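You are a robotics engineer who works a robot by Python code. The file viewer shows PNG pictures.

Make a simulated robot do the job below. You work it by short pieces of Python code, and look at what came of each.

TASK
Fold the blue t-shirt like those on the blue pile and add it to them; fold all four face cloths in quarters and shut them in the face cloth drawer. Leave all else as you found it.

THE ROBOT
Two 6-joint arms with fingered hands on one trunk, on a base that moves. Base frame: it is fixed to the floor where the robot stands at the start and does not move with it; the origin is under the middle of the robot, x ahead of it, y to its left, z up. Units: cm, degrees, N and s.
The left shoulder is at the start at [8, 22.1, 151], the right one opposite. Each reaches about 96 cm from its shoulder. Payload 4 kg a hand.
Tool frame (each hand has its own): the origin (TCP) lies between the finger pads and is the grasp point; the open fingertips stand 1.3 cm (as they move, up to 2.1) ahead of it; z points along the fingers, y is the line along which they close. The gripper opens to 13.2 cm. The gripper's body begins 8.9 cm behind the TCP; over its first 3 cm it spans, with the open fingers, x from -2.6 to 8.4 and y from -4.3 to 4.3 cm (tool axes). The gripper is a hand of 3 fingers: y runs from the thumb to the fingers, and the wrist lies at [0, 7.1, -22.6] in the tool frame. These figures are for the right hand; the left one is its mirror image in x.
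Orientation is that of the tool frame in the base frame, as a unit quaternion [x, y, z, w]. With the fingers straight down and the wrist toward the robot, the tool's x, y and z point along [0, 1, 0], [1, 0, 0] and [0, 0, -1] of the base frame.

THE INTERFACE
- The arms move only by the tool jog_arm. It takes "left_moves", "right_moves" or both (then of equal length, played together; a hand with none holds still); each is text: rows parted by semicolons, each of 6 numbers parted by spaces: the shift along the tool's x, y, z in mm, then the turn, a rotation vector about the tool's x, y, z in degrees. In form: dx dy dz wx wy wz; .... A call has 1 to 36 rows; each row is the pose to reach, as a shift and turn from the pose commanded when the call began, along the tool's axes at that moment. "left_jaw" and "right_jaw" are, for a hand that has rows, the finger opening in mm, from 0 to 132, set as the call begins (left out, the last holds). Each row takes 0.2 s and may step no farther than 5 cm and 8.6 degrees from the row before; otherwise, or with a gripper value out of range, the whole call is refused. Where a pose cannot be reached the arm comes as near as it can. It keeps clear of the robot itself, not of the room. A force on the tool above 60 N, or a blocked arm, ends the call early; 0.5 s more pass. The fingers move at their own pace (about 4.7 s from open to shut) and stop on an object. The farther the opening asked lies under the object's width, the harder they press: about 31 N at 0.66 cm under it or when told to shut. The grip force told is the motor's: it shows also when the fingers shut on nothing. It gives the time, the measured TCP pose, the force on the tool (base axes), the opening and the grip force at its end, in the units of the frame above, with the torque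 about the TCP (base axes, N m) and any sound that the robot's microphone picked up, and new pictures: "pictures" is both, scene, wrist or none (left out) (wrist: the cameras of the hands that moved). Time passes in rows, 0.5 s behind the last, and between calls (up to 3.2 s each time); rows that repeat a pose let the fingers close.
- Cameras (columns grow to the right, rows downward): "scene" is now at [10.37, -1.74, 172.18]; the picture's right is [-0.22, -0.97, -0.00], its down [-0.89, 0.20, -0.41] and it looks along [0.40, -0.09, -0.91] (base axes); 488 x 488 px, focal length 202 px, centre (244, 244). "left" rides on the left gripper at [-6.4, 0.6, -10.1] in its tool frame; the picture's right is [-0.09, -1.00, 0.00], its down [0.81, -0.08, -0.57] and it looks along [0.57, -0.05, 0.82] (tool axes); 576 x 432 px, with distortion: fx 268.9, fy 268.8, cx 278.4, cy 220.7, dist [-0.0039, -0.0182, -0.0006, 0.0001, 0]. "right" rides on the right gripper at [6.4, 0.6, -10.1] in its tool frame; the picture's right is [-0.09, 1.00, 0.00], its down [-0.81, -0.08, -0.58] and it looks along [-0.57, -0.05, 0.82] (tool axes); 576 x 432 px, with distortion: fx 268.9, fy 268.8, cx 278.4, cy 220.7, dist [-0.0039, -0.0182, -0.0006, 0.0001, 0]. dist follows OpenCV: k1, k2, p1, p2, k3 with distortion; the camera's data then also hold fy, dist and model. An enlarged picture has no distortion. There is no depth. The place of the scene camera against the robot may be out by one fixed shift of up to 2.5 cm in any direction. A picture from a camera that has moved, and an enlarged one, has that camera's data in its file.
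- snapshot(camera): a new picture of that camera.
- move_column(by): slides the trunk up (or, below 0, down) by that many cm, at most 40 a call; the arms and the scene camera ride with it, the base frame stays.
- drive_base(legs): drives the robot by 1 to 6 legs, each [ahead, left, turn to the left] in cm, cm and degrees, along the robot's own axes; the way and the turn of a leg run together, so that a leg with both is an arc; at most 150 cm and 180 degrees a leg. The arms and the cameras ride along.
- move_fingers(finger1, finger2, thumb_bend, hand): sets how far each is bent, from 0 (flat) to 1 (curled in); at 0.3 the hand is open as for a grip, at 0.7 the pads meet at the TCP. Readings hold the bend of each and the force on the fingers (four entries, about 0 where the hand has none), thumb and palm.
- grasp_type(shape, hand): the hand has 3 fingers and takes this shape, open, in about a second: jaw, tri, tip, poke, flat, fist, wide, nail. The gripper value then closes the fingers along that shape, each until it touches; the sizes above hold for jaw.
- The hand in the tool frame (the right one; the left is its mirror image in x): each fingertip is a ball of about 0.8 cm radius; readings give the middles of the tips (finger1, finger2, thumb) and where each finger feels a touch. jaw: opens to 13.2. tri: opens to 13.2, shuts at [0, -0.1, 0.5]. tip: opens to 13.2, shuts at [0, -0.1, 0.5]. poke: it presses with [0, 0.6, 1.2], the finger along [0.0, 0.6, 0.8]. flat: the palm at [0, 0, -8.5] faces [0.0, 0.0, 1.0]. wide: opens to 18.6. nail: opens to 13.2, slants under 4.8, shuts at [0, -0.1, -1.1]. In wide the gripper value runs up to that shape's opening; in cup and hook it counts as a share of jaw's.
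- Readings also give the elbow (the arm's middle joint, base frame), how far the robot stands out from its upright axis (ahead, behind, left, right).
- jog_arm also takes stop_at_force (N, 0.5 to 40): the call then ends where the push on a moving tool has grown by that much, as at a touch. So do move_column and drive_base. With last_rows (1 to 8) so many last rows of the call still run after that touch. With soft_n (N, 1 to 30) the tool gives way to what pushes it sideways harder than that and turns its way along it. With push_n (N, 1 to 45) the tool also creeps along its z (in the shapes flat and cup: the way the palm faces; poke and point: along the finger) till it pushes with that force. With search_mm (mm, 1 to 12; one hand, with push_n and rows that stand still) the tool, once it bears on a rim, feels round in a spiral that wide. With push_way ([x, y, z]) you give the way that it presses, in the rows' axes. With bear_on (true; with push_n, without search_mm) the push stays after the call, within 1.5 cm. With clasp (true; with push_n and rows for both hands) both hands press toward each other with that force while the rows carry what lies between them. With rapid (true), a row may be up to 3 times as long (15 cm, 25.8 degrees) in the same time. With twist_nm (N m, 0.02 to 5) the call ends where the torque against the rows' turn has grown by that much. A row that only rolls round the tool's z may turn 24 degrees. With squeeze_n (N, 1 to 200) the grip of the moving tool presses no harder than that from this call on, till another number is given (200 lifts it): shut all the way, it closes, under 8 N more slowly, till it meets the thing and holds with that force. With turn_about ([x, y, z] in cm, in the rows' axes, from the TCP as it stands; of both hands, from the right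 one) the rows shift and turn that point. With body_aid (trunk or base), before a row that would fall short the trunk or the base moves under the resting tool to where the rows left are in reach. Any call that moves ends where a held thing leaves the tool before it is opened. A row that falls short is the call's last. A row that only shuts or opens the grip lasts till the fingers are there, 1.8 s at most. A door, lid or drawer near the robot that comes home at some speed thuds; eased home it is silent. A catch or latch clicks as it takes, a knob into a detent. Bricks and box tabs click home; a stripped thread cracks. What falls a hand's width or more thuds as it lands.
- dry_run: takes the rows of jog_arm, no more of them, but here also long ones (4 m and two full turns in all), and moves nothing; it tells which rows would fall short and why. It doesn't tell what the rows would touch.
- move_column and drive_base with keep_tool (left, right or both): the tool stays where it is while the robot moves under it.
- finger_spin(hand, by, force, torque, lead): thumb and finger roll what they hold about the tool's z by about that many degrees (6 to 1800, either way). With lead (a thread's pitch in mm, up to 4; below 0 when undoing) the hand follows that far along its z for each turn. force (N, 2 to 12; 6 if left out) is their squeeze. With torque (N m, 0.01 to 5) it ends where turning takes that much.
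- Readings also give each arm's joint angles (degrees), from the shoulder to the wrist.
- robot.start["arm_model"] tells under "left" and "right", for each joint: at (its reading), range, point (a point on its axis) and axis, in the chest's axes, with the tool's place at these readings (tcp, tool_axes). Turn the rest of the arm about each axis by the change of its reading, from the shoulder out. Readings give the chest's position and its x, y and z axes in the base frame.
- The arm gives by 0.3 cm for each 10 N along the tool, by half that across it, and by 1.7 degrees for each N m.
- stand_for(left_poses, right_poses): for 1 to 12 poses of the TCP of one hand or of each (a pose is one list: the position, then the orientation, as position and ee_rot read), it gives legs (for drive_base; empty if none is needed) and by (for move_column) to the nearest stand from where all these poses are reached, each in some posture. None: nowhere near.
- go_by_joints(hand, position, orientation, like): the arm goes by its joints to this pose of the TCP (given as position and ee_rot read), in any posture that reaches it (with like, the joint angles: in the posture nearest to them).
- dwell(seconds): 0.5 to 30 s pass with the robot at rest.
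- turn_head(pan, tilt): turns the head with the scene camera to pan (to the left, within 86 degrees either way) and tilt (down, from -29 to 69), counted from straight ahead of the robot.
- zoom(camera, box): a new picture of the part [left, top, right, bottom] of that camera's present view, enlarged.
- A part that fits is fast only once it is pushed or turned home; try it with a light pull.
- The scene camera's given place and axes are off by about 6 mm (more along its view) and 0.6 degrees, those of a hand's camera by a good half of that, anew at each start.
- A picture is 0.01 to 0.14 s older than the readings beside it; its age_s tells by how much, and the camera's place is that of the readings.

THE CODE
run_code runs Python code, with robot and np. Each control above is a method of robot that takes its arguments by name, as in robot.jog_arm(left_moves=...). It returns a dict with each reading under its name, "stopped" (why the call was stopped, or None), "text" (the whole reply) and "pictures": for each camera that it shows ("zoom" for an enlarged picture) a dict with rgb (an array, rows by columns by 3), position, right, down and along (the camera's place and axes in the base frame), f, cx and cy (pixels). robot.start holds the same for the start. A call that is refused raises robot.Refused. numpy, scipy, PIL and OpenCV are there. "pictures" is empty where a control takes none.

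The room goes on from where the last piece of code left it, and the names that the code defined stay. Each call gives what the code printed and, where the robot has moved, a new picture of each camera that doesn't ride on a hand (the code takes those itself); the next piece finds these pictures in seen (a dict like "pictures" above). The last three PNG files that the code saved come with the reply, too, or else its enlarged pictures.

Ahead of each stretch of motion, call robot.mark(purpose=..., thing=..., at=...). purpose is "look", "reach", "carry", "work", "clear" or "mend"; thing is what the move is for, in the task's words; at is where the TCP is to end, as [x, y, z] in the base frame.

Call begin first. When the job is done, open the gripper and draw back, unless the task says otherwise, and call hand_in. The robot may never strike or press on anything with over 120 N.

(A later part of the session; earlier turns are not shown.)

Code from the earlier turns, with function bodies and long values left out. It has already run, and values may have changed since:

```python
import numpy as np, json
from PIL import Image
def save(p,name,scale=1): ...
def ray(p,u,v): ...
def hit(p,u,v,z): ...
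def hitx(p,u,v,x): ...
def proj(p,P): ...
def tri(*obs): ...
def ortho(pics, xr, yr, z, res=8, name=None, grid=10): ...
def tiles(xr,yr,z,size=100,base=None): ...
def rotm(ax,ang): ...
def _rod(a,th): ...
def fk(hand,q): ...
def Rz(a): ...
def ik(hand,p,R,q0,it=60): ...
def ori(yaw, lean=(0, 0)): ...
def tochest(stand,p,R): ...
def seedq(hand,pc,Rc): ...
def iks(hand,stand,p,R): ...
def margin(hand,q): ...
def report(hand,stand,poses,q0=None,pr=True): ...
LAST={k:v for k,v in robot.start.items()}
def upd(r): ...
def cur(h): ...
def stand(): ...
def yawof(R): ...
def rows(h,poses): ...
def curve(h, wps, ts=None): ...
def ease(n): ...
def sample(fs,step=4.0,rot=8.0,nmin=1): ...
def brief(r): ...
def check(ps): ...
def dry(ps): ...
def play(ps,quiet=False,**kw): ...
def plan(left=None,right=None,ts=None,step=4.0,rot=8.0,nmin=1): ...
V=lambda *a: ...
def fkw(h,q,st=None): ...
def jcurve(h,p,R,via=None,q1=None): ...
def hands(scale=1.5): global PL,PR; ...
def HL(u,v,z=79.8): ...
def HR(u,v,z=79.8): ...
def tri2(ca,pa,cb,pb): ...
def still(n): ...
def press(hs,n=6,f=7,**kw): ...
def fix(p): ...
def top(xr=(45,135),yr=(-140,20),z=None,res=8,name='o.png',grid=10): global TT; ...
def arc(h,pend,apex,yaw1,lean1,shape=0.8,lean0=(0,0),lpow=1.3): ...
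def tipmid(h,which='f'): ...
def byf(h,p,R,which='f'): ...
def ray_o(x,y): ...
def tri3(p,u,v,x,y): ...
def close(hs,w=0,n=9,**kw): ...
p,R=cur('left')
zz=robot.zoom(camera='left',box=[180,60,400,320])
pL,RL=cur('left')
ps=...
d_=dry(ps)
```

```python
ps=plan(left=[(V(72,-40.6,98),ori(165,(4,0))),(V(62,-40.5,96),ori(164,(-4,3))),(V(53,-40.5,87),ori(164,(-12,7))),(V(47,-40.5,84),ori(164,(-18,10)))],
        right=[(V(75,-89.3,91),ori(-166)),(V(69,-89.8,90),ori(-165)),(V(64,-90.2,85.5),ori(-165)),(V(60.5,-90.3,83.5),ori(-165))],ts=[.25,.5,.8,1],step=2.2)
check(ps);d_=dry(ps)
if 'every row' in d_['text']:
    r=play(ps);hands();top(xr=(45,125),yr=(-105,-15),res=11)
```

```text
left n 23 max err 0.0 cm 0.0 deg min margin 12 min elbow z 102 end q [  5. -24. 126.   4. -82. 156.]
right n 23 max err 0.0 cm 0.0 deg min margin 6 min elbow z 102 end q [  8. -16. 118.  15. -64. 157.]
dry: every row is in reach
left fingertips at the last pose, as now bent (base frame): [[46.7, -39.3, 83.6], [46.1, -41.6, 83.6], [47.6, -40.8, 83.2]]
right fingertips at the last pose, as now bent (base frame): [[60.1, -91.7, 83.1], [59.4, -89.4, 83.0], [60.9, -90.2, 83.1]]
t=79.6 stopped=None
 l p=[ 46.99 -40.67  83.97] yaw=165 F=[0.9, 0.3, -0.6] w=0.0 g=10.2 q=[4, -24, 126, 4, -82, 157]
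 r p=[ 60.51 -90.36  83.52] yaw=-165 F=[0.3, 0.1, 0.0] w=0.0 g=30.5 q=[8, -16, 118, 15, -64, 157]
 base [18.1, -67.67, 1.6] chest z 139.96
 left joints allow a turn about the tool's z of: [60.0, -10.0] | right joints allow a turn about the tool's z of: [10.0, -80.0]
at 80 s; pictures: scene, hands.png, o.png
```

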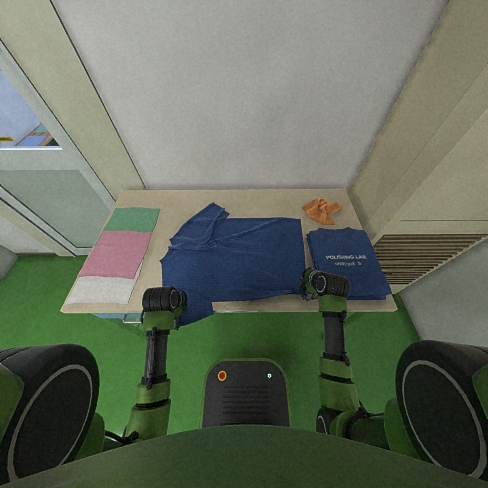

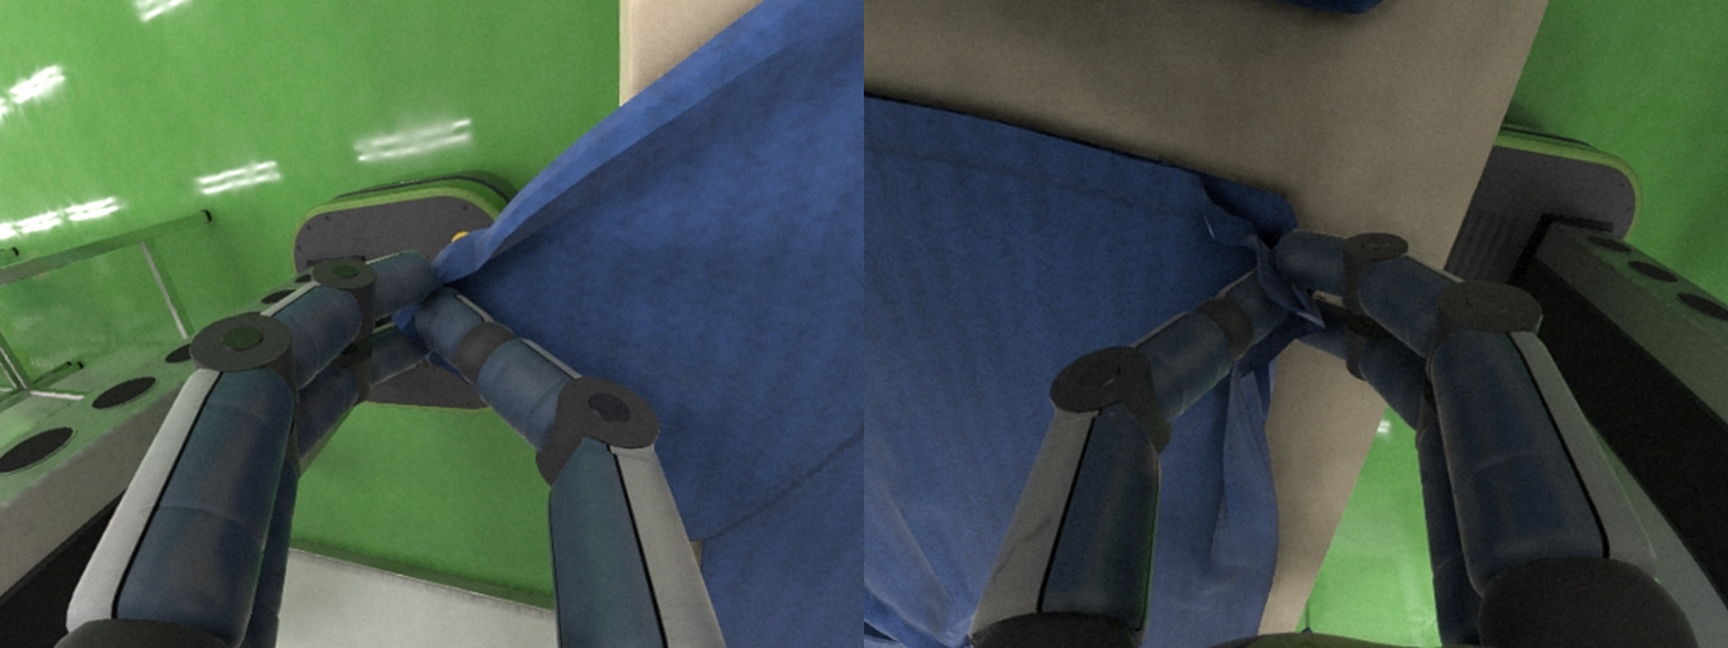

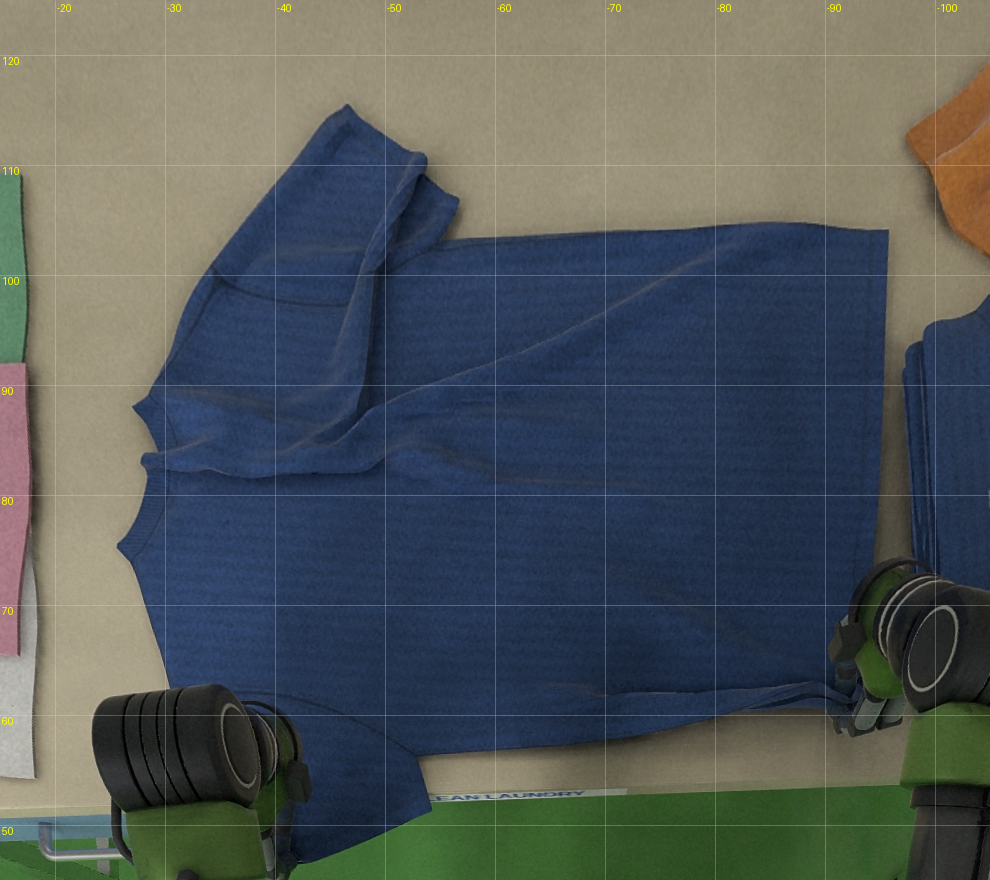

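```python
robot.mark(purpose='mend',thing='blue t-shirt: draw out the ridge at the collar',at=[42,-37.3,83])
ps=plan(left=[(V(42,-37.3,82.5),ori(162,(-26,18)))],right=[(V(59.3,-87.3,83),ori(-165))],step=1.0)
check(ps);d_=dry(ps)
if 'every row' in d_['text']:
    r=play(ps);hands();top(xr=(45,125),yr=(-105,-15),res=11)
```

```text
left n 8 max err 0.0 cm 0.0 deg min margin 16 min elbow z 104 end q [  6. -27. 124.  -3. -85. 151.]
right n 8 max err 0.0 cm 0.0 deg min margin 8 min elbow z 103 end q [  1. -18. 119.  11. -62. 164.]
dry: every row is in reach
left fingertips at the last pose, as now bent (base frame): [[41.7, -35.9, 82.3], [41.1, -38.2, 82.1], [42.4, -37.3, 81.7]]
right fingertips at the last pose, as now bent (base frame): [[58.9, -88.6, 82.6], [58.2, -86.3, 82.5], [59.7, -87.1, 82.6]]
t=81.9 stopped=None
 l p=[ 41.97 -37.33  82.49] yaw=165 F=[0.6, 0.7, -0.8] w=0.0 g=9.7 q=[6, -27, 124, -3, -85, 151]
 r p=[ 59.25 -87.26  82.99] yaw=-165 F=[0.0, -0.4, 0.4] w=0.0 g=30.9 q=[1, -19, 119, 10, -62, 164]
 base [18.1, -67.67, 1.6] chest z 139.96
 left joints allow a turn about the tool's z of: [50.0, -10.0] | right joints allow a turn about the tool's z of: [0.0, -90.0]
at 86 s; pictures: scene, hands.png, o.png
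```

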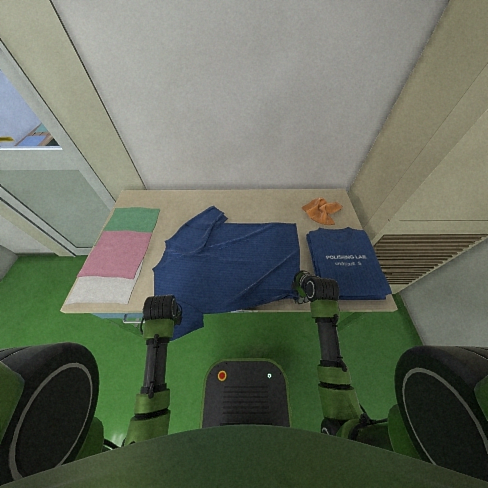

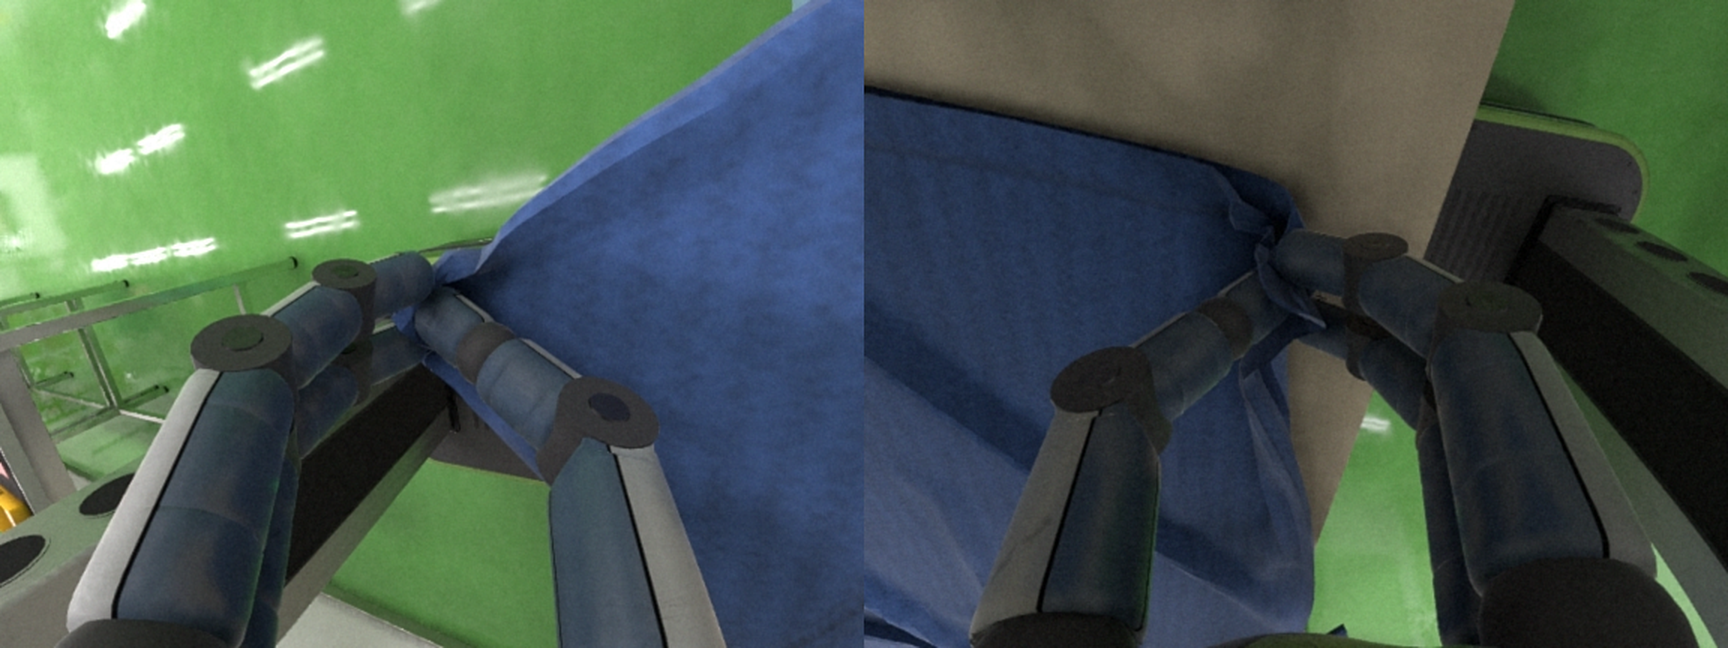

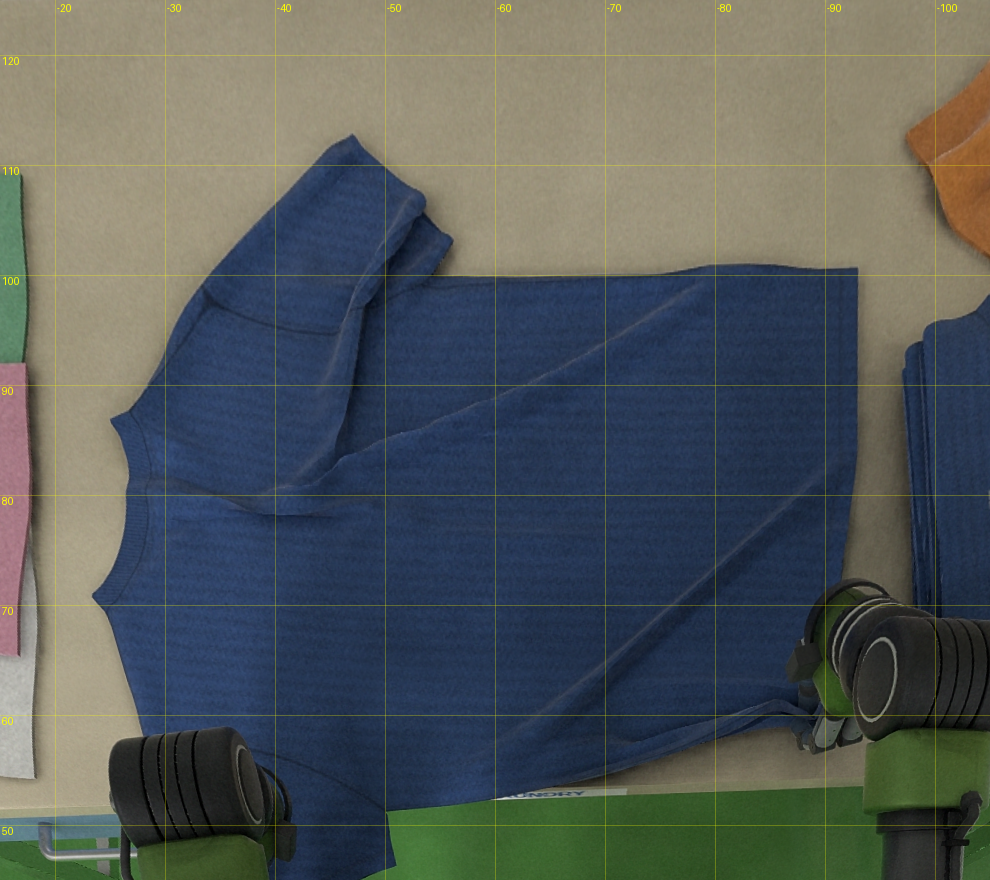

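```python
robot.mark(purpose='mend',thing='blue t-shirt near hem corner: lay it flat',at=[58.3,-91,82.6])
ps=plan(right=[(V(58.3,-90.8,82.7),ori(-165,(10,0)))],step=1.0);check(ps);r=play(ps,quiet=True)
pR,RR=cur('right')
ps={'right':[(pR+V(-0.1,0,0.15)*i,RR) for i in range(1,7)]}
r=play(ps,right_jaw=34)
hands();top(xr=(45,125),yr=(-105,-15),res=11)
zz=robot.zoom(camera='right',box=[180,80,400,300]);save(zz['pictures']['zoom'],'z.png',1.5)
```

```text
right n 6 max err 0.0 cm 0.1 deg min margin 9 min elbow z 103 end q [ 10. -26. 121.  22. -49. 148.]
t=89.8 stopped=None
 l p=[ 41.95 -37.33  82.49] yaw=165 F=[0.4, 0.9, -0.7] w=0.0 g=10.6 q=[6, -27, 124, -3, -85, 151]
 r p=[ 57.69 -90.81  83.62] yaw=-165 F=[0.7, 0.0, -0.3] w=3.52 g=0.0 q=[11, -27, 123, 22, -50, 148]
 base [18.1, -67.67, 1.6] chest z 139.96
 right joints allow a turn about the tool's z of: [10.0, -10.0]
at 90 s; pictures: scene, hands.png, o.png, z.png
```

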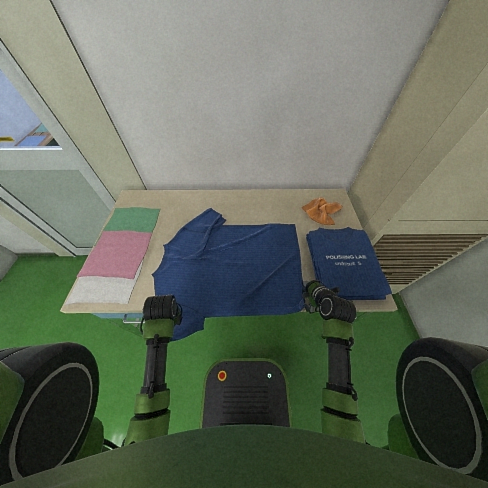

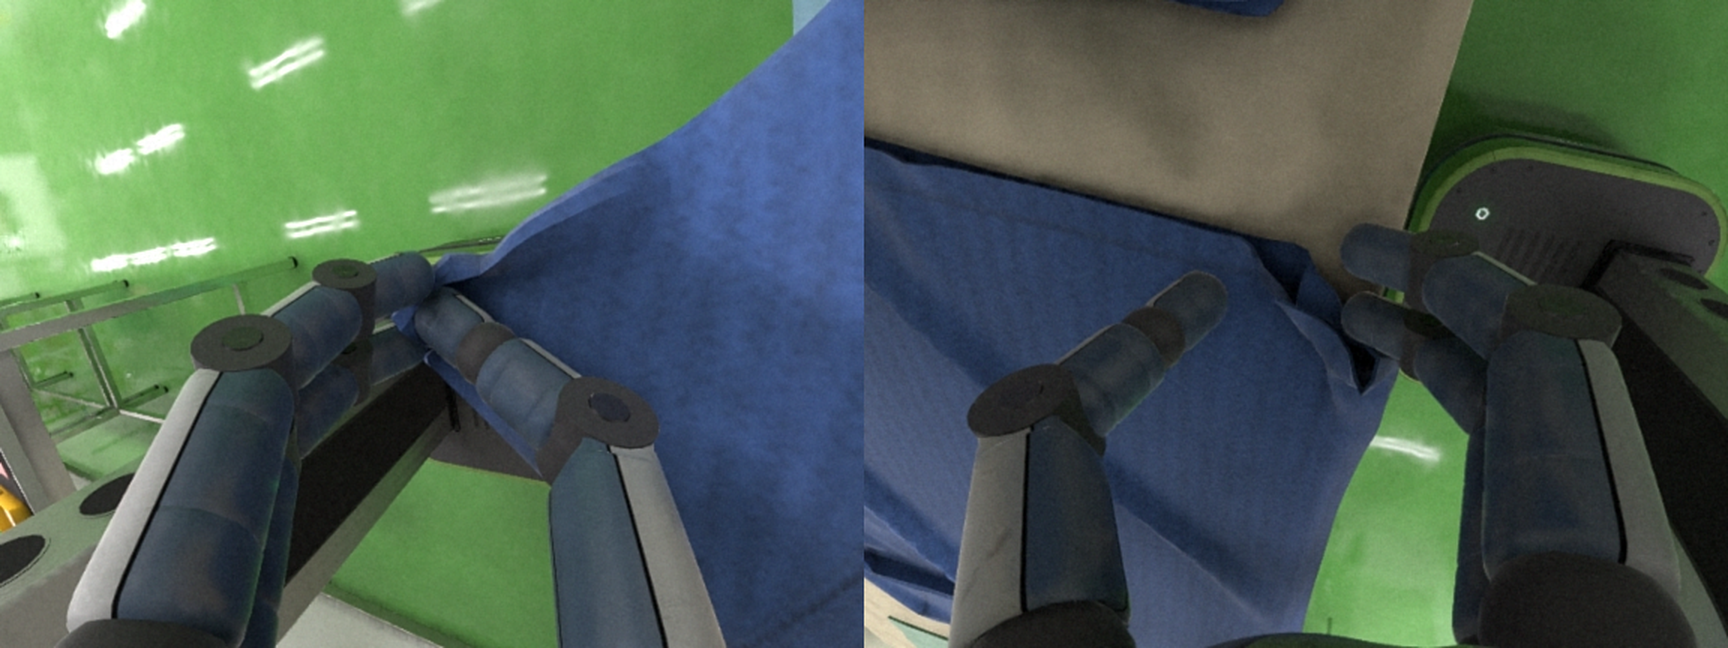

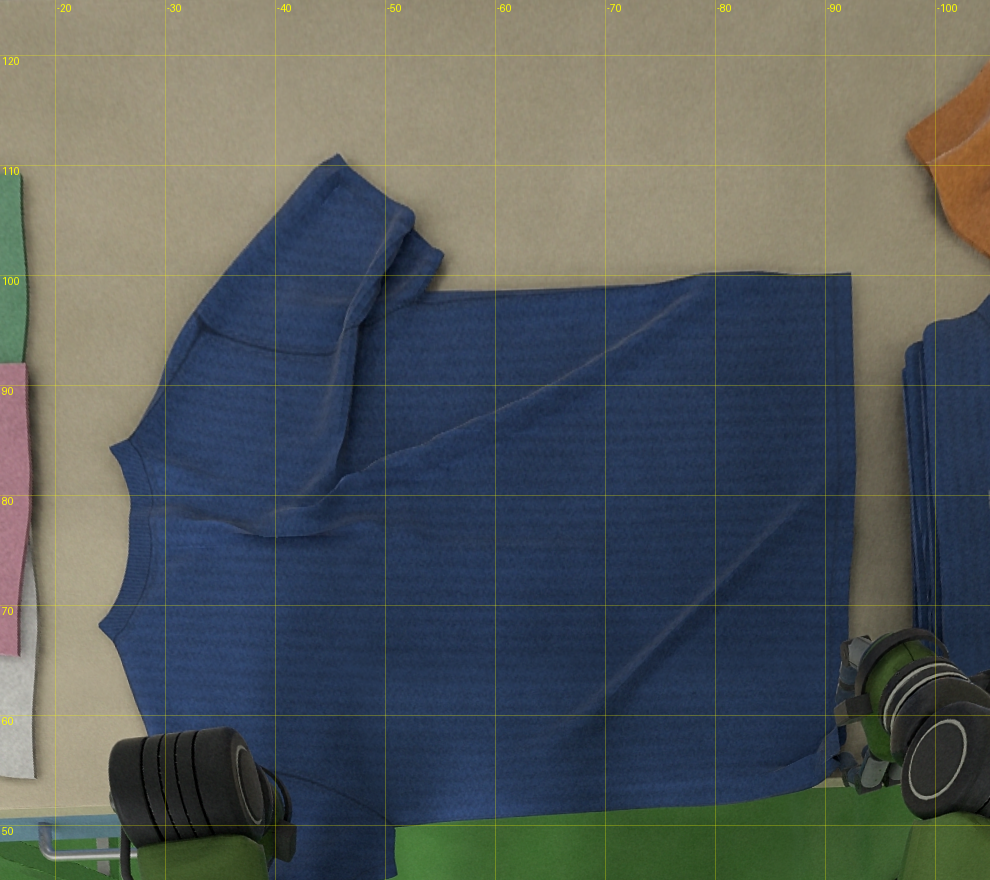

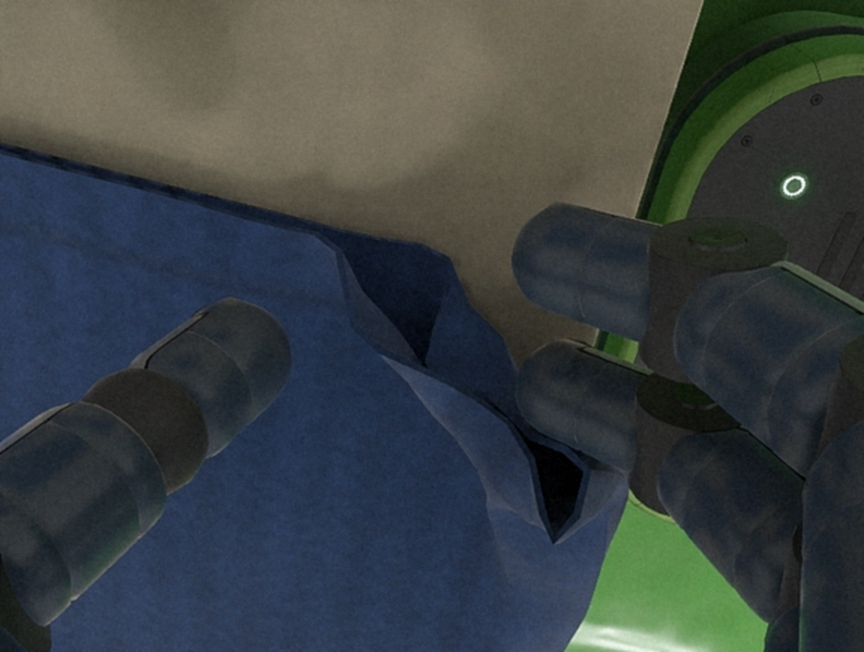

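```python
zz=robot.zoom(camera='right',box=[250,140,370,280]);Zp=zz['pictures']['zoom']
im=np.clip((Zp['rgb']/255.)**0.6*1.5*255,0,255).astype(np.uint8);save({'rgb':im},'z.png',2)
zs=robot.zoom(camera='scene',box=[285,285,330,330])['pictures']['zoom']
im=np.clip((zs['rgb']/255.)**0.7*1.3*255,0,255).astype(np.uint8);save({'rgb':im},'z2.png',1.5)
print(Zp['rgb'].shape)
```

```text
(435, 576, 3)
at 90 s; pictures: z.png, z2.png
```

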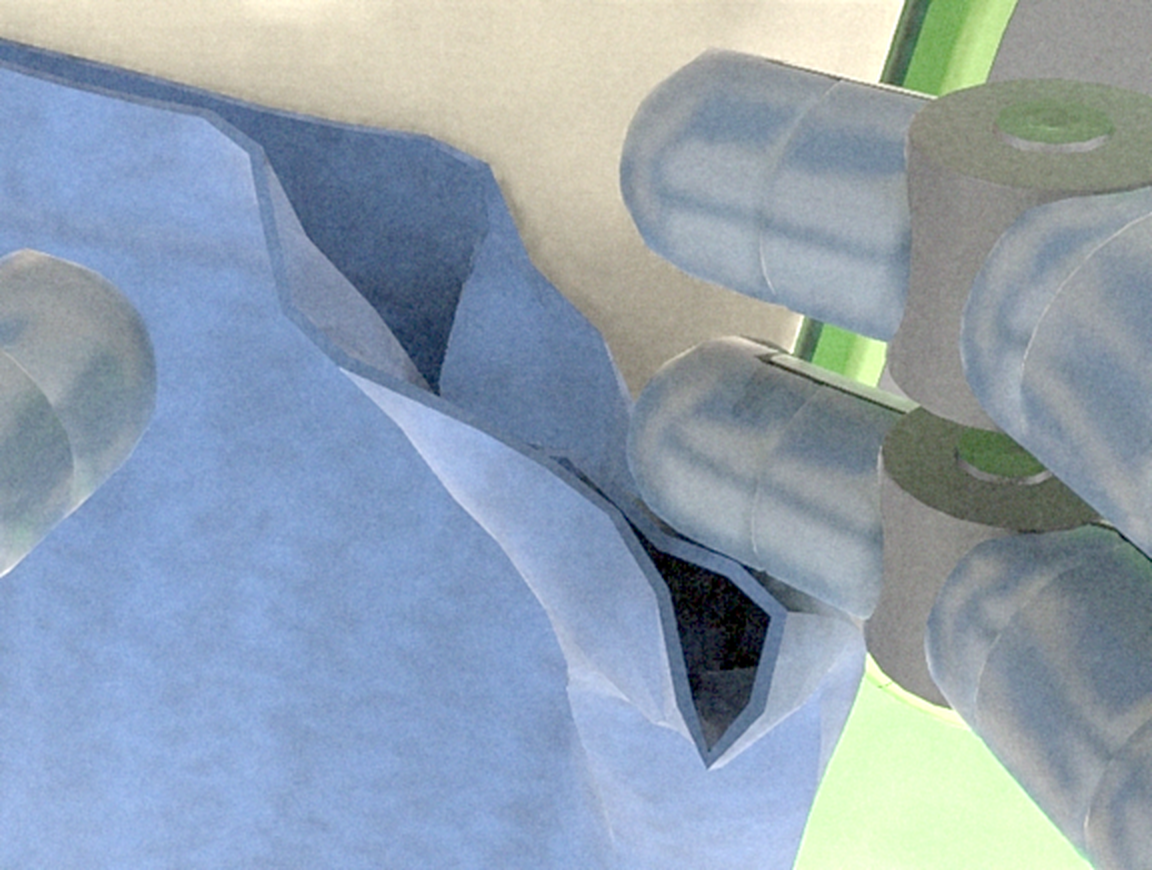

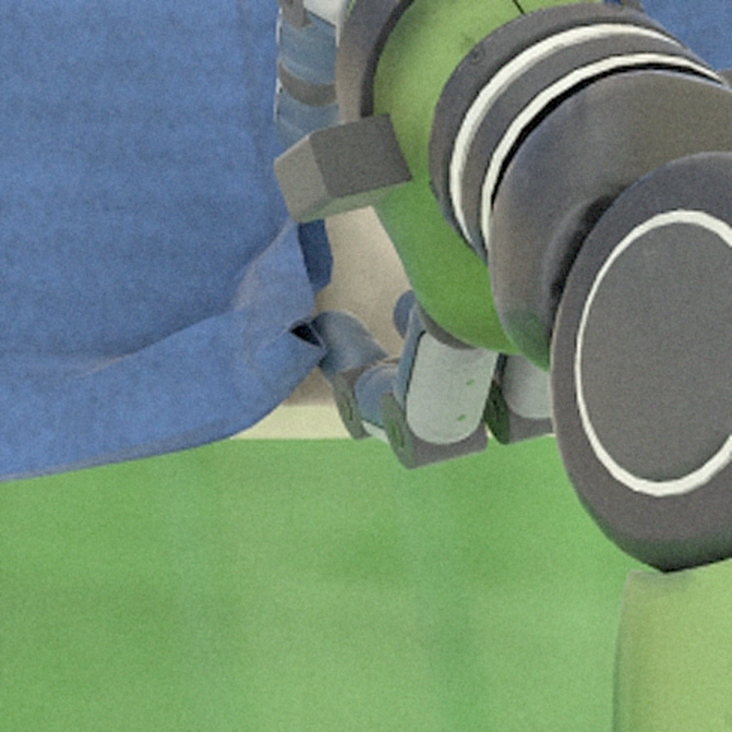

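```python
zsf=fix(zs)
print(tri((Zp,710/2,765/2),(zsf,288/1.5,328/1.5)),tri((Zp,780/2,610/2),(zsf,324/1.5,352/1.5)),tri((Zp,490/2,165/2),(zsf,328/1.5,285/1.5)))
p,R=cur('right');print([p+R@np.array(t) for t in LAST['right_fingertips']])
print('table edge',hit(Zp,900/2,0,80),hit(Zp,800/2,340/2,80))
```

```text
(array([ 54.74, -89.37,  84.57]), [0.05, 0.05]) (array([ 54.47, -90.35,  83.84]), [0.1, 0.1]) (array([ 57.31, -91.7 ,  80.42]), [0.09, 0.09])
[array([ 55.69, -92.64,  82.79]), array([ 55.08, -90.34,  82.67]), array([ 60.21, -90.08,  83.72])]
table edge [ 54.52 -93.61  80.  ] [ 54.36 -90.52  80.  ]
at 90 s; pictures: none, as the robot has not moved
```

```python
pR,RR=cur('right')
robot.mark(purpose='mend',thing='blue t-shirt near hem corner',at=list(pR+V(-2.4,1.9,0.3)))
ps=plan(right=[(pR+V(-1.8,0.3,0.2),ori(-165,(4,0))),(pR+V(-2.4,1.9,0.3),ori(-165,(0,0)))],step=0.8);check(ps);r=play(ps)
def bright(p,name,s=1.5,g=0.65,k=1.3):
    im=np.clip((p['rgb']/255.)**g*k*255,0,255).astype(np.uint8);save({'rgb':im},name,s)
Zp=robot.zoom(camera='right',box=[190,120,390,300])['pictures']['zoom'];bright(Zp,'z.png')
zs=robot.zoom(camera='scene',box=[285,285,330,330])['pictures']['zoom'];bright(zs,'z2.png')
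```

```text
right n 7 max err 0.0 cm 0.1 deg min margin 13 min elbow z 104 end q [  5. -25. 124.  14. -62. 159.]
t=91.5 stopped=None
 l p=[ 41.95 -37.34  82.49] yaw=165 F=[0.4, 0.5, -0.9] w=0.0 g=9.9 q=[6, -27, 124, -3, -85, 151]
 r p=[ 55.28 -88.94  83.89] yaw=-165 F=[0.0, -0.3, 0.1] w=3.52 g=0.0 q=[5, -25, 125, 13, -62, 160]
 base [18.1, -67.67, 1.6] chest z 139.96
 right joints allow a turn about the tool's z of: [0.0, -80.0]
at 92 s; pictures: scene, z.png, z2.png
```

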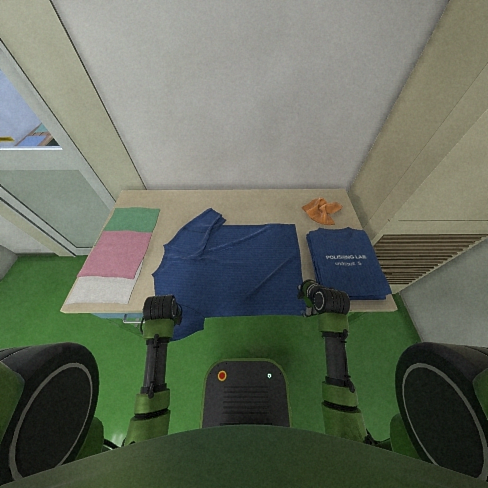

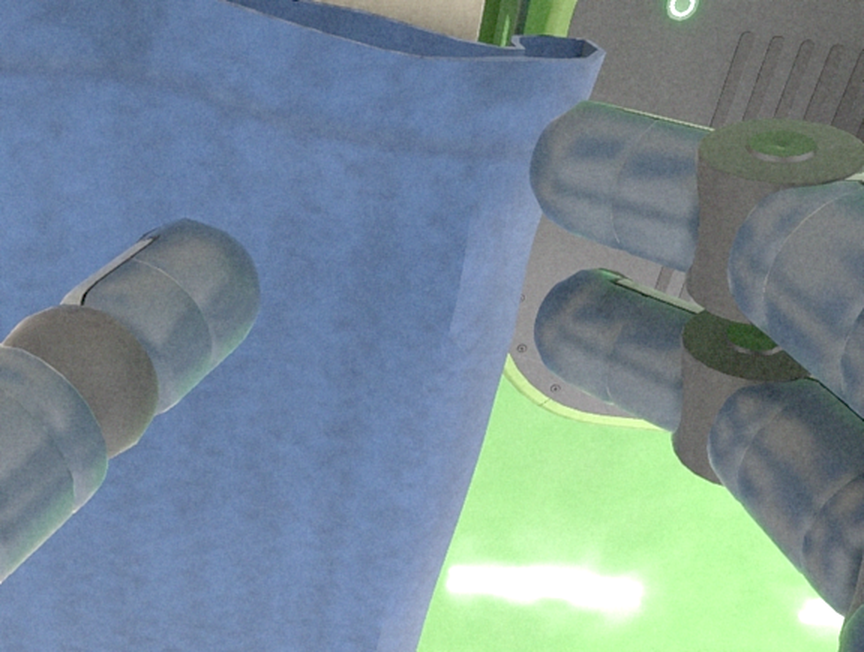

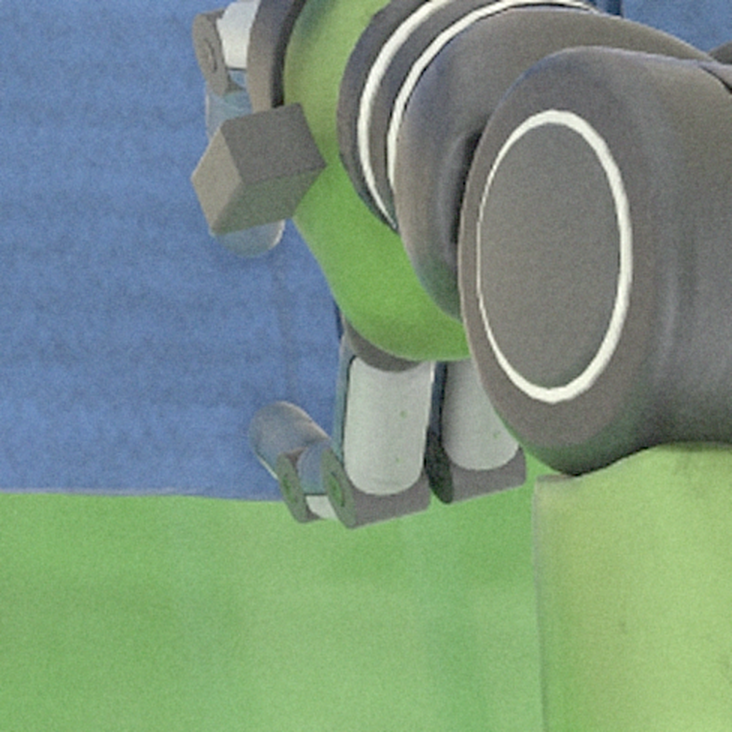

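```python
zsf=fix(zs)
hands()
print('corner ray',[hit(Zp,603/1.5,52/1.5,z_) for z_ in (79,80,80.5)])
print('edge ray R',[hit(Zp,490/1.5,430/1.5,z_) for z_ in (78,79,80,80.5)])
print('edge ray S',[hit(zsf,230/1.5,499/1.5,z_) for z_ in (78,79,80,80.5)])
def finger_poses(h,p,R,w):
    o=w/20+0.85
    return [np.round(p+R@np.array(t),1) for t in ([1.2,o,.5],[-1.2,o,.5],[0,-o,.4])]
for yw,ln in [(-155,(22,-6)),(-150,(22,-8)),(-150,(28,-10))]:
    R=ori(yw,ln);p=V(52.6,-89.6,80.6)
    print(yw,ln,finger_poses('right',p,R,40))
    ps=plan(right=[(p+V(-2,0,1),R),(p,R)],step=1.5);check(ps);dry(ps)
```

```text
corner ray [array([ 52.29, -91.32,  79.  ]), array([ 52.55, -91.59,  80.  ]), array([ 52.69, -91.72,  80.5 ])]
edge ray R [array([ 52.08, -83.01,  78.  ]), array([ 52.34, -83.77,  79.  ]), array([ 52.61, -84.54,  80.  ]), array([ 52.74, -84.93,  80.5 ])]
edge ray S [array([ 52.47, -89.2 ,  78.  ]), array([ 52.19, -88.94,  79.  ]), array([ 51.91, -88.68,  80.  ]), array([ 51.77, -88.55,  80.5 ])]
-155 (22, -6) [array([ 50.8, -92. ,  79.6]), array([ 49.9, -89.8,  79. ]), array([ 55.2, -88.4,  81.1])]
right n 9 max err 0.0 cm 0.0 deg min margin 14 min elbow z 105 end q [  7. -40. 120.  37. -28. 119.]
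dry: every row is in reach
right fingertips at the last pose, as now bent (base frame): [[51.1, -91.7, 79.6], [50.2, -89.6, 79.1], [55.0, -88.4, 81.0]]
-150 (22, -8) [array([ 51. , -92.2,  79.8]), array([ 49.9, -90.1,  79. ]), array([ 55.1, -88.2,  81. ])]
right n 9 max err 0.0 cm 0.1 deg min margin 14 min elbow z 105 end q [  6. -40. 120.  36. -30. 116.]
dry: every row is in reach
right fingertips at the last pose, as now bent (base frame): [[51.3, -91.9, 79.8], [50.2, -89.9, 79.1], [54.9, -88.2, 80.9]]
-150 (28, -10) [array([ 51.1, -92.2,  79.7]), array([ 50.1, -90.2,  78.8]), array([ 55. , -88.2,  81.2])]
right n 8 max err 0.0 cm 0.1 deg min margin 15 min elbow z 105 end q [  3. -42. 118.  44. -20. 106.]
dry: every row is in reach
right fingertips at the last pose, as now bent (base frame): [[51.4, -91.9, 79.8], [50.4, -89.9, 78.9], [54.9, -88.2, 81.1]]
at 92 s; pictures: scene, hands.png
```

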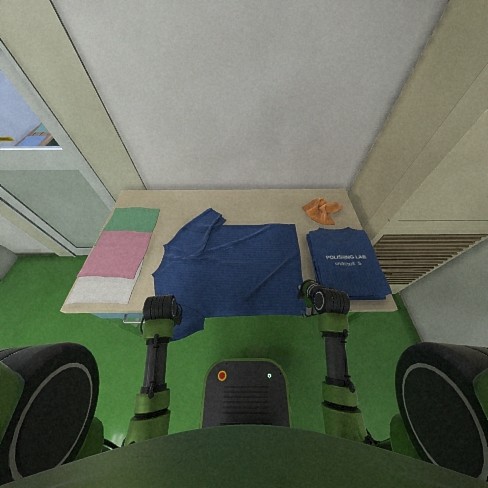

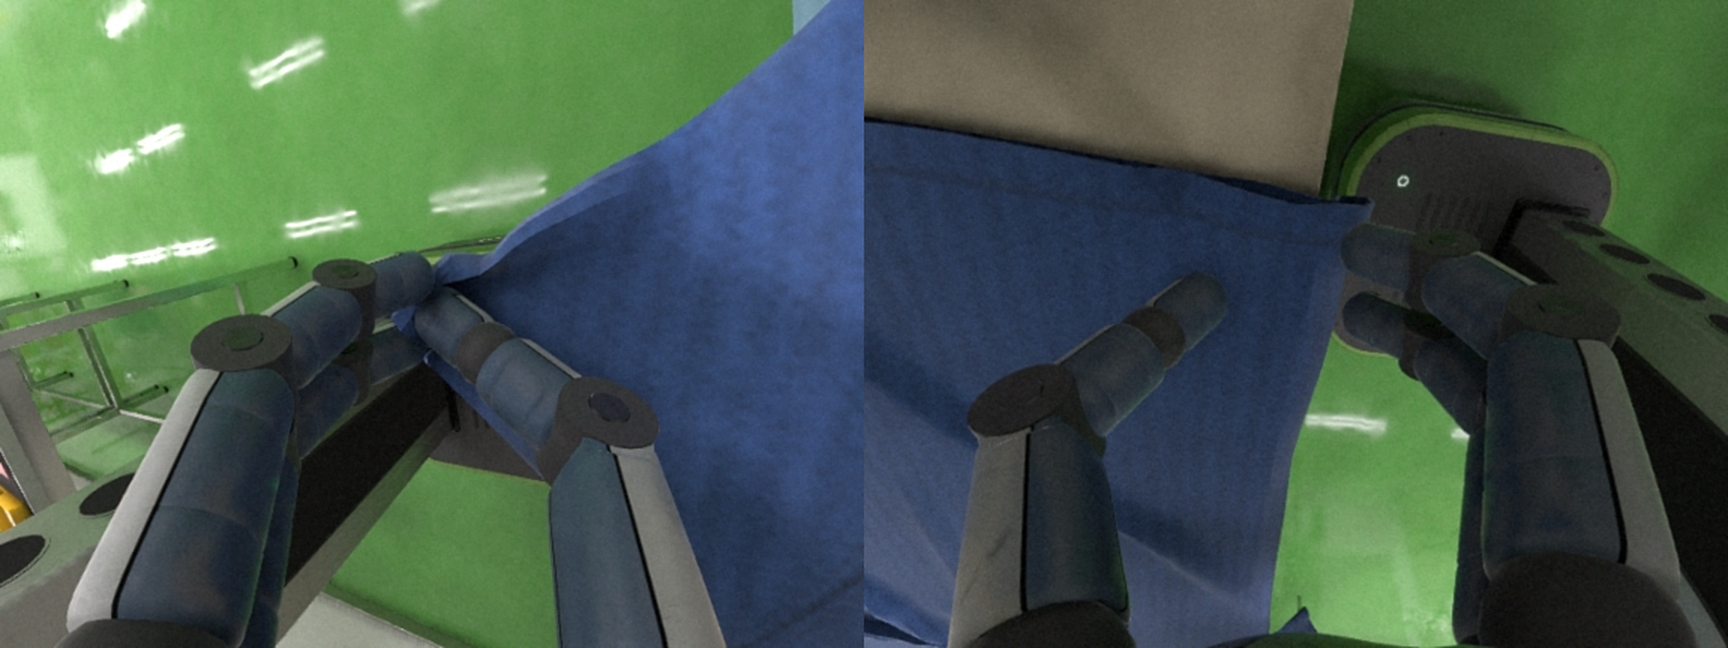

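```python
def atF(F,R,w): return (np.array(F,float)-R@V(0,w/20+0.85,0.5),R)
def hookplan(yw,ln):
    R=ori(yw,ln);Rm=ori(yw,np.array(ln)*0.6);y=-89.6
    wp=[atF((50.3,y,82.0),Rm,58),atF((50.0,y,78.8),R,58),atF((51.0,y,77.4),R,58),atF((52.6,y,77.7),R,58),atF((52.9,y,80.2),R,58)]
    ps=plan(right=wp,step=1.0,rot=6);print(yw,ln,[finger_poses('right',*w,58) for w in wp[2:3]]);check(ps);d=dry(ps);return ps,R,d
for yw,ln in [(-165,(32,0)),(-160,(33,-5))]:
    hookplan(yw,ln)
```

```text
-165 (32, 0) [[array([ 51.3, -90.8,  77.6]), array([ 50.7, -88.4,  77.2]), array([ 57.1, -87.7,  81.3])]]
right n 28 max err 0.0 cm 0.1 deg min margin 13 min elbow z 104 end q [  8. -40. 118.  64. -17. 104.]
dry: every row is in reach
right fingertips at the last pose, as now bent (base frame): [[54.2, -90.4, 81.0], [53.7, -88.0, 80.6], [58.1, -87.9, 83.5]]
-160 (33, -5) [[array([ 51.3, -90.7,  77.7]), array([ 50.7, -88.5,  77.1]), array([ 56.9, -86.9,  81.1])]]
right n 29 max err 0.0 cm 0.1 deg min margin 13 min elbow z 104 end q [ -0. -40. 118.  50. -11. 112.]
dry: every row is in reach
right fingertips at the last pose, as now bent (base frame): [[54.2, -90.2, 81.1], [53.6, -87.9, 80.5], [57.9, -87.2, 83.3]]
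at 92 s; pictures: scene
```

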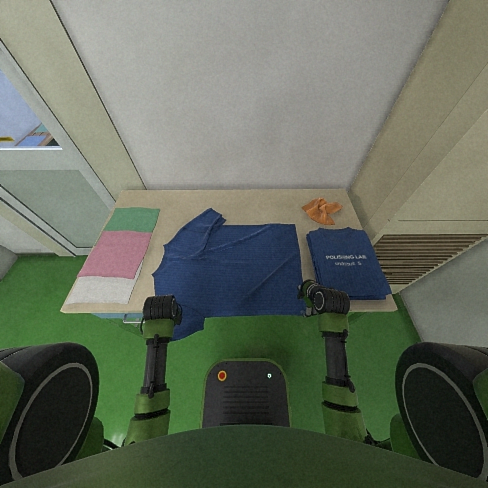

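```python
R=ori(-165,(32,0));Rm=ori(-165,(19,0));y=-89.6
wp=[atF((50.3,y,82.3),Rm,58),atF((50.0,y,78.9),R,58),atF((51.0,y,77.5),R,58),atF((52.5,y,77.8),R,58),atF((52.8,y,80.1),R,58)]
ps=plan(right=wp,step=1.2,rot=6)
robot.mark(purpose='mend',thing='blue t-shirt near hem corner',at=list(wp[-1][0]))
r=play(ps,right_jaw=58)
Zp=robot.zoom(camera='right',box=[170,100,410,320])['pictures']['zoom'];bright(Zp,'z.png')
p,R_=cur('right');print([p+R_@np.array(t) for t in LAST['right_fingertips']])
```

```text
t=98.0 stopped=None
 l p=[ 41.92 -37.33  82.5 ] yaw=165 F=[0.5, 0.7, -0.9] w=0.0 g=10.7 q=[6, -27, 124, -3, -85, 151]
 r p=[ 55.62 -88.58  82.38] yaw=-163 F=[1.2, 0.4, -0.3] w=5.8 g=0.1 q=[7, -40, 118, 64, -16, 103]
 base [18.1, -67.67, 1.6] chest z 139.96
 right joints allow a turn about the tool's z of: [0.0, 0.0]
[array([ 53.06, -90.63,  80.21]), array([ 52.67, -88.32,  79.93]), array([ 58.89, -87.66,  83.97])]
at 98 s; pictures: scene, z.png
```

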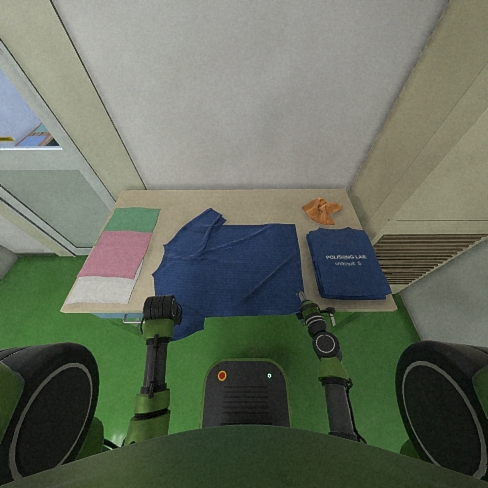

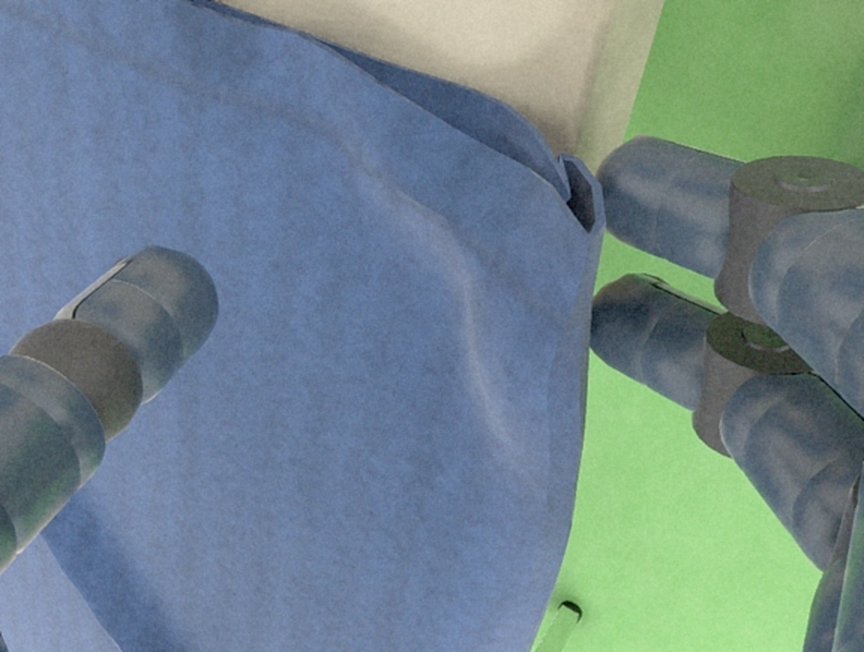

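```python
pR,RR=cur('right');F0=pR+RR@tipmid('right')
ws=np.clip(58-5.6*np.arange(1,14),0,58)
ps={'right':[(F0+V(0.15,0,0.35)*min(1,(i+1)/8)-RR@V(0,w/20+0.8,0.5),RR) for i,w in enumerate(ws)]}
r=play(ps,right_jaw=0,squeeze_n=12)
Zp=robot.zoom(camera='right',box=[170,100,410,320])['pictures']['zoom'];bright(Zp,'z.png')
p,R_=cur('right');print([p+R_@np.array(t) for t in LAST['right_fingertips']])
top(xr=(45,125),yr=(-105,-15),res=11);
```

```text
t=100.1 stopped=None
 l p=[ 41.92 -37.33  82.5 ] yaw=165 F=[0.5, 0.8, -0.6] w=0.0 g=9.7 q=[6, -27, 124, -3, -85, 151]
 r p=[ 54.4  -88.94  81.88] yaw=-163 F=[1.7, 0.4, 0.0] w=0.23 g=0.1 q=[10, -42, 117, 73, -18, 94]
 base [18.1, -67.67, 1.6] chest z 139.96
 right hand out of reach, approached as far as the arm can: row 8 (row 8: the arm would meet the robot's body; short by 0.5 cm and 0.0 degrees) | right joints allow a turn about the tool's z of: [0.0, 0.0]
[array([ 54.12, -90.32,  81.02]), array([ 53.65, -88.  ,  80.75]), array([ 55.46, -88.59,  81.99])]
at 101 s; pictures: scene, z.png, o.png
```

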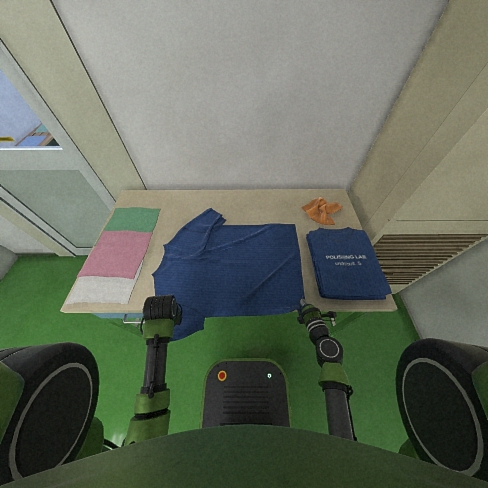

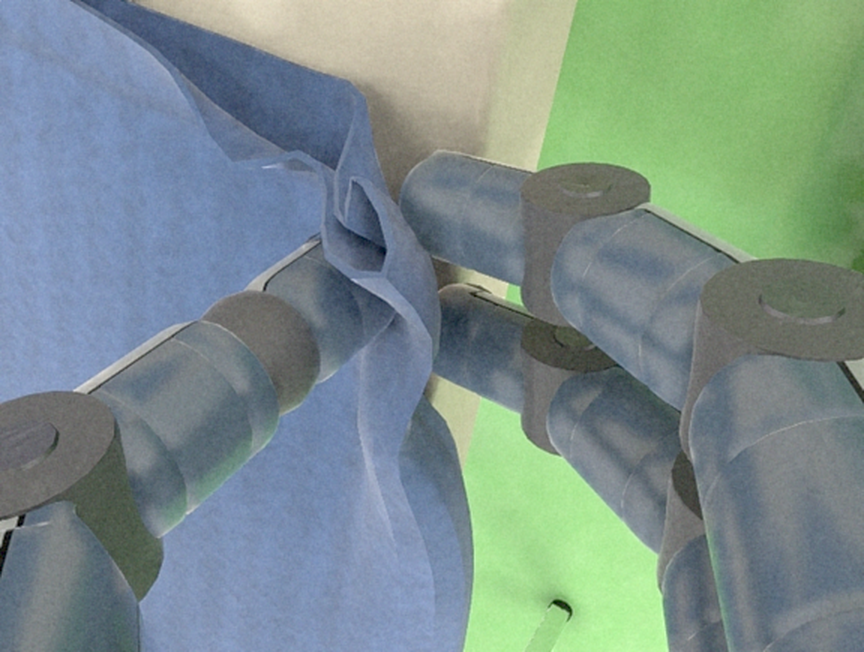

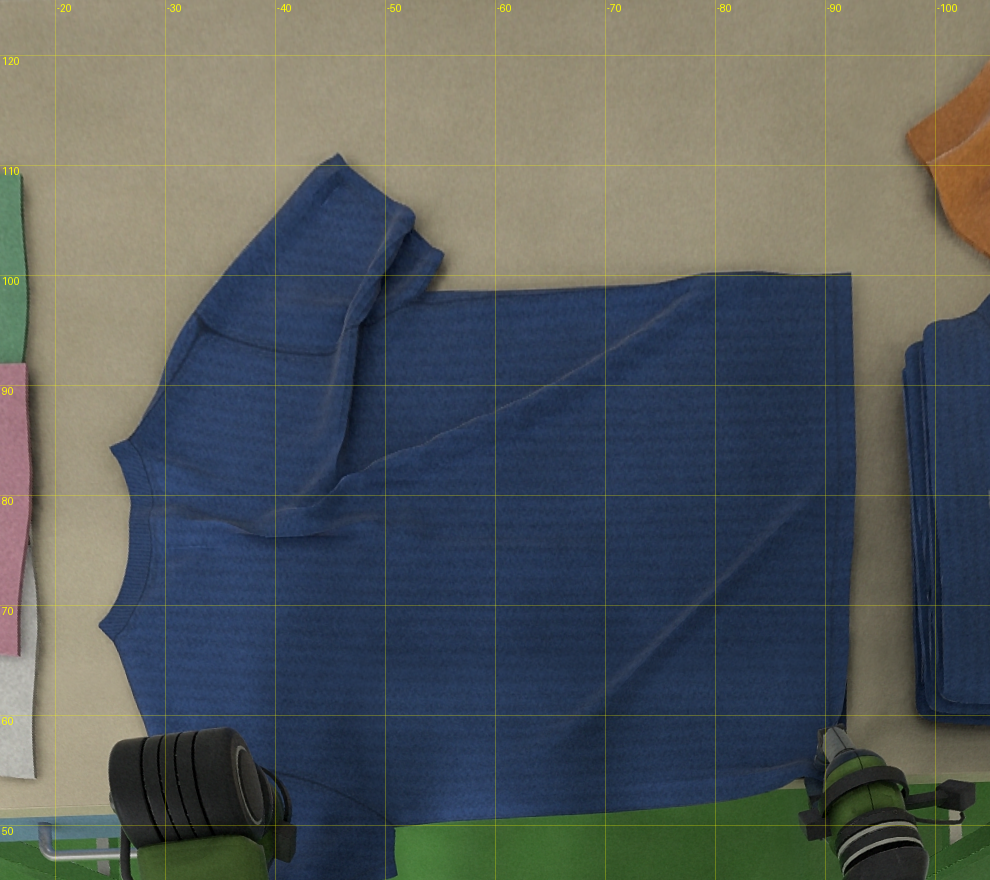

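```python
r=upd(robot.dwell(seconds=0.5));brief(r)
endL=V(82.0,-39.3,83.2);endR=V(69.2,-89.2,82.9)
robot.mark(purpose='work',thing='blue t-shirt: fold near side in',at=list(endL))
ps=plan(left=arc('left',endL,100.5,164,(-22,0),lpow=1),right=arc('right',endR,88.6,-165,(-28,0),lpow=0.9),step=2.6,rot=6)
check(ps);d_=dry(ps)
if 'every row' in d_['text'] and r['right_grip_force']>5:
    r=play(ps);hands();top(xr=(45,125),yr=(-105,-15),res=11)
```

```text
t=101.6 stopped=None
 l p=[ 41.92 -37.33  82.5 ] yaw=165 F=[0.6, 1.0, -1.2] w=0.0 g=9.6 q=[6, -27, 124, -3, -85, 151]
 r p=[ 54.37 -88.93  81.86] yaw=-163 F=[1.8, 0.1, 1.3] w=0.0 g=5.3 q=[10, -42, 117, 73, -18, 94]
 base [18.11, -67.67, 1.6] chest z 139.96
left n 25 max err 1.5 cm 3.6 deg min margin 0 min elbow z 102 end q [  6.  37.  49.  13. -72. 156.]
right n 25 max err 0.0 cm 0.1 deg min margin 6 min elbow z 102 end q [  4.  15.  84.  10. -88. 166.]
dry: left hand would fall short: row 9, 10, 11, 12, 13 (row 9: joint 5 at its end (1 is at the shoulder); short by 1.8 cm and 1.0 degrees; another posture of the arm reaches the last pose; with body_aid the robot looks for a place from which the rows are in reach)
left fingertips at the last pose, as now bent (base frame): [[81.7, -38.0, 82.6], [81.3, -40.4, 83.0], [82.6, -39.5, 82.5]]
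right fingertips at the last pose, as now bent (base frame): [[68.5, -90.6, 82.5], [68.0, -88.2, 82.8], [69.6, -89.0, 82.0]]
at 102 s; pictures: scene
```

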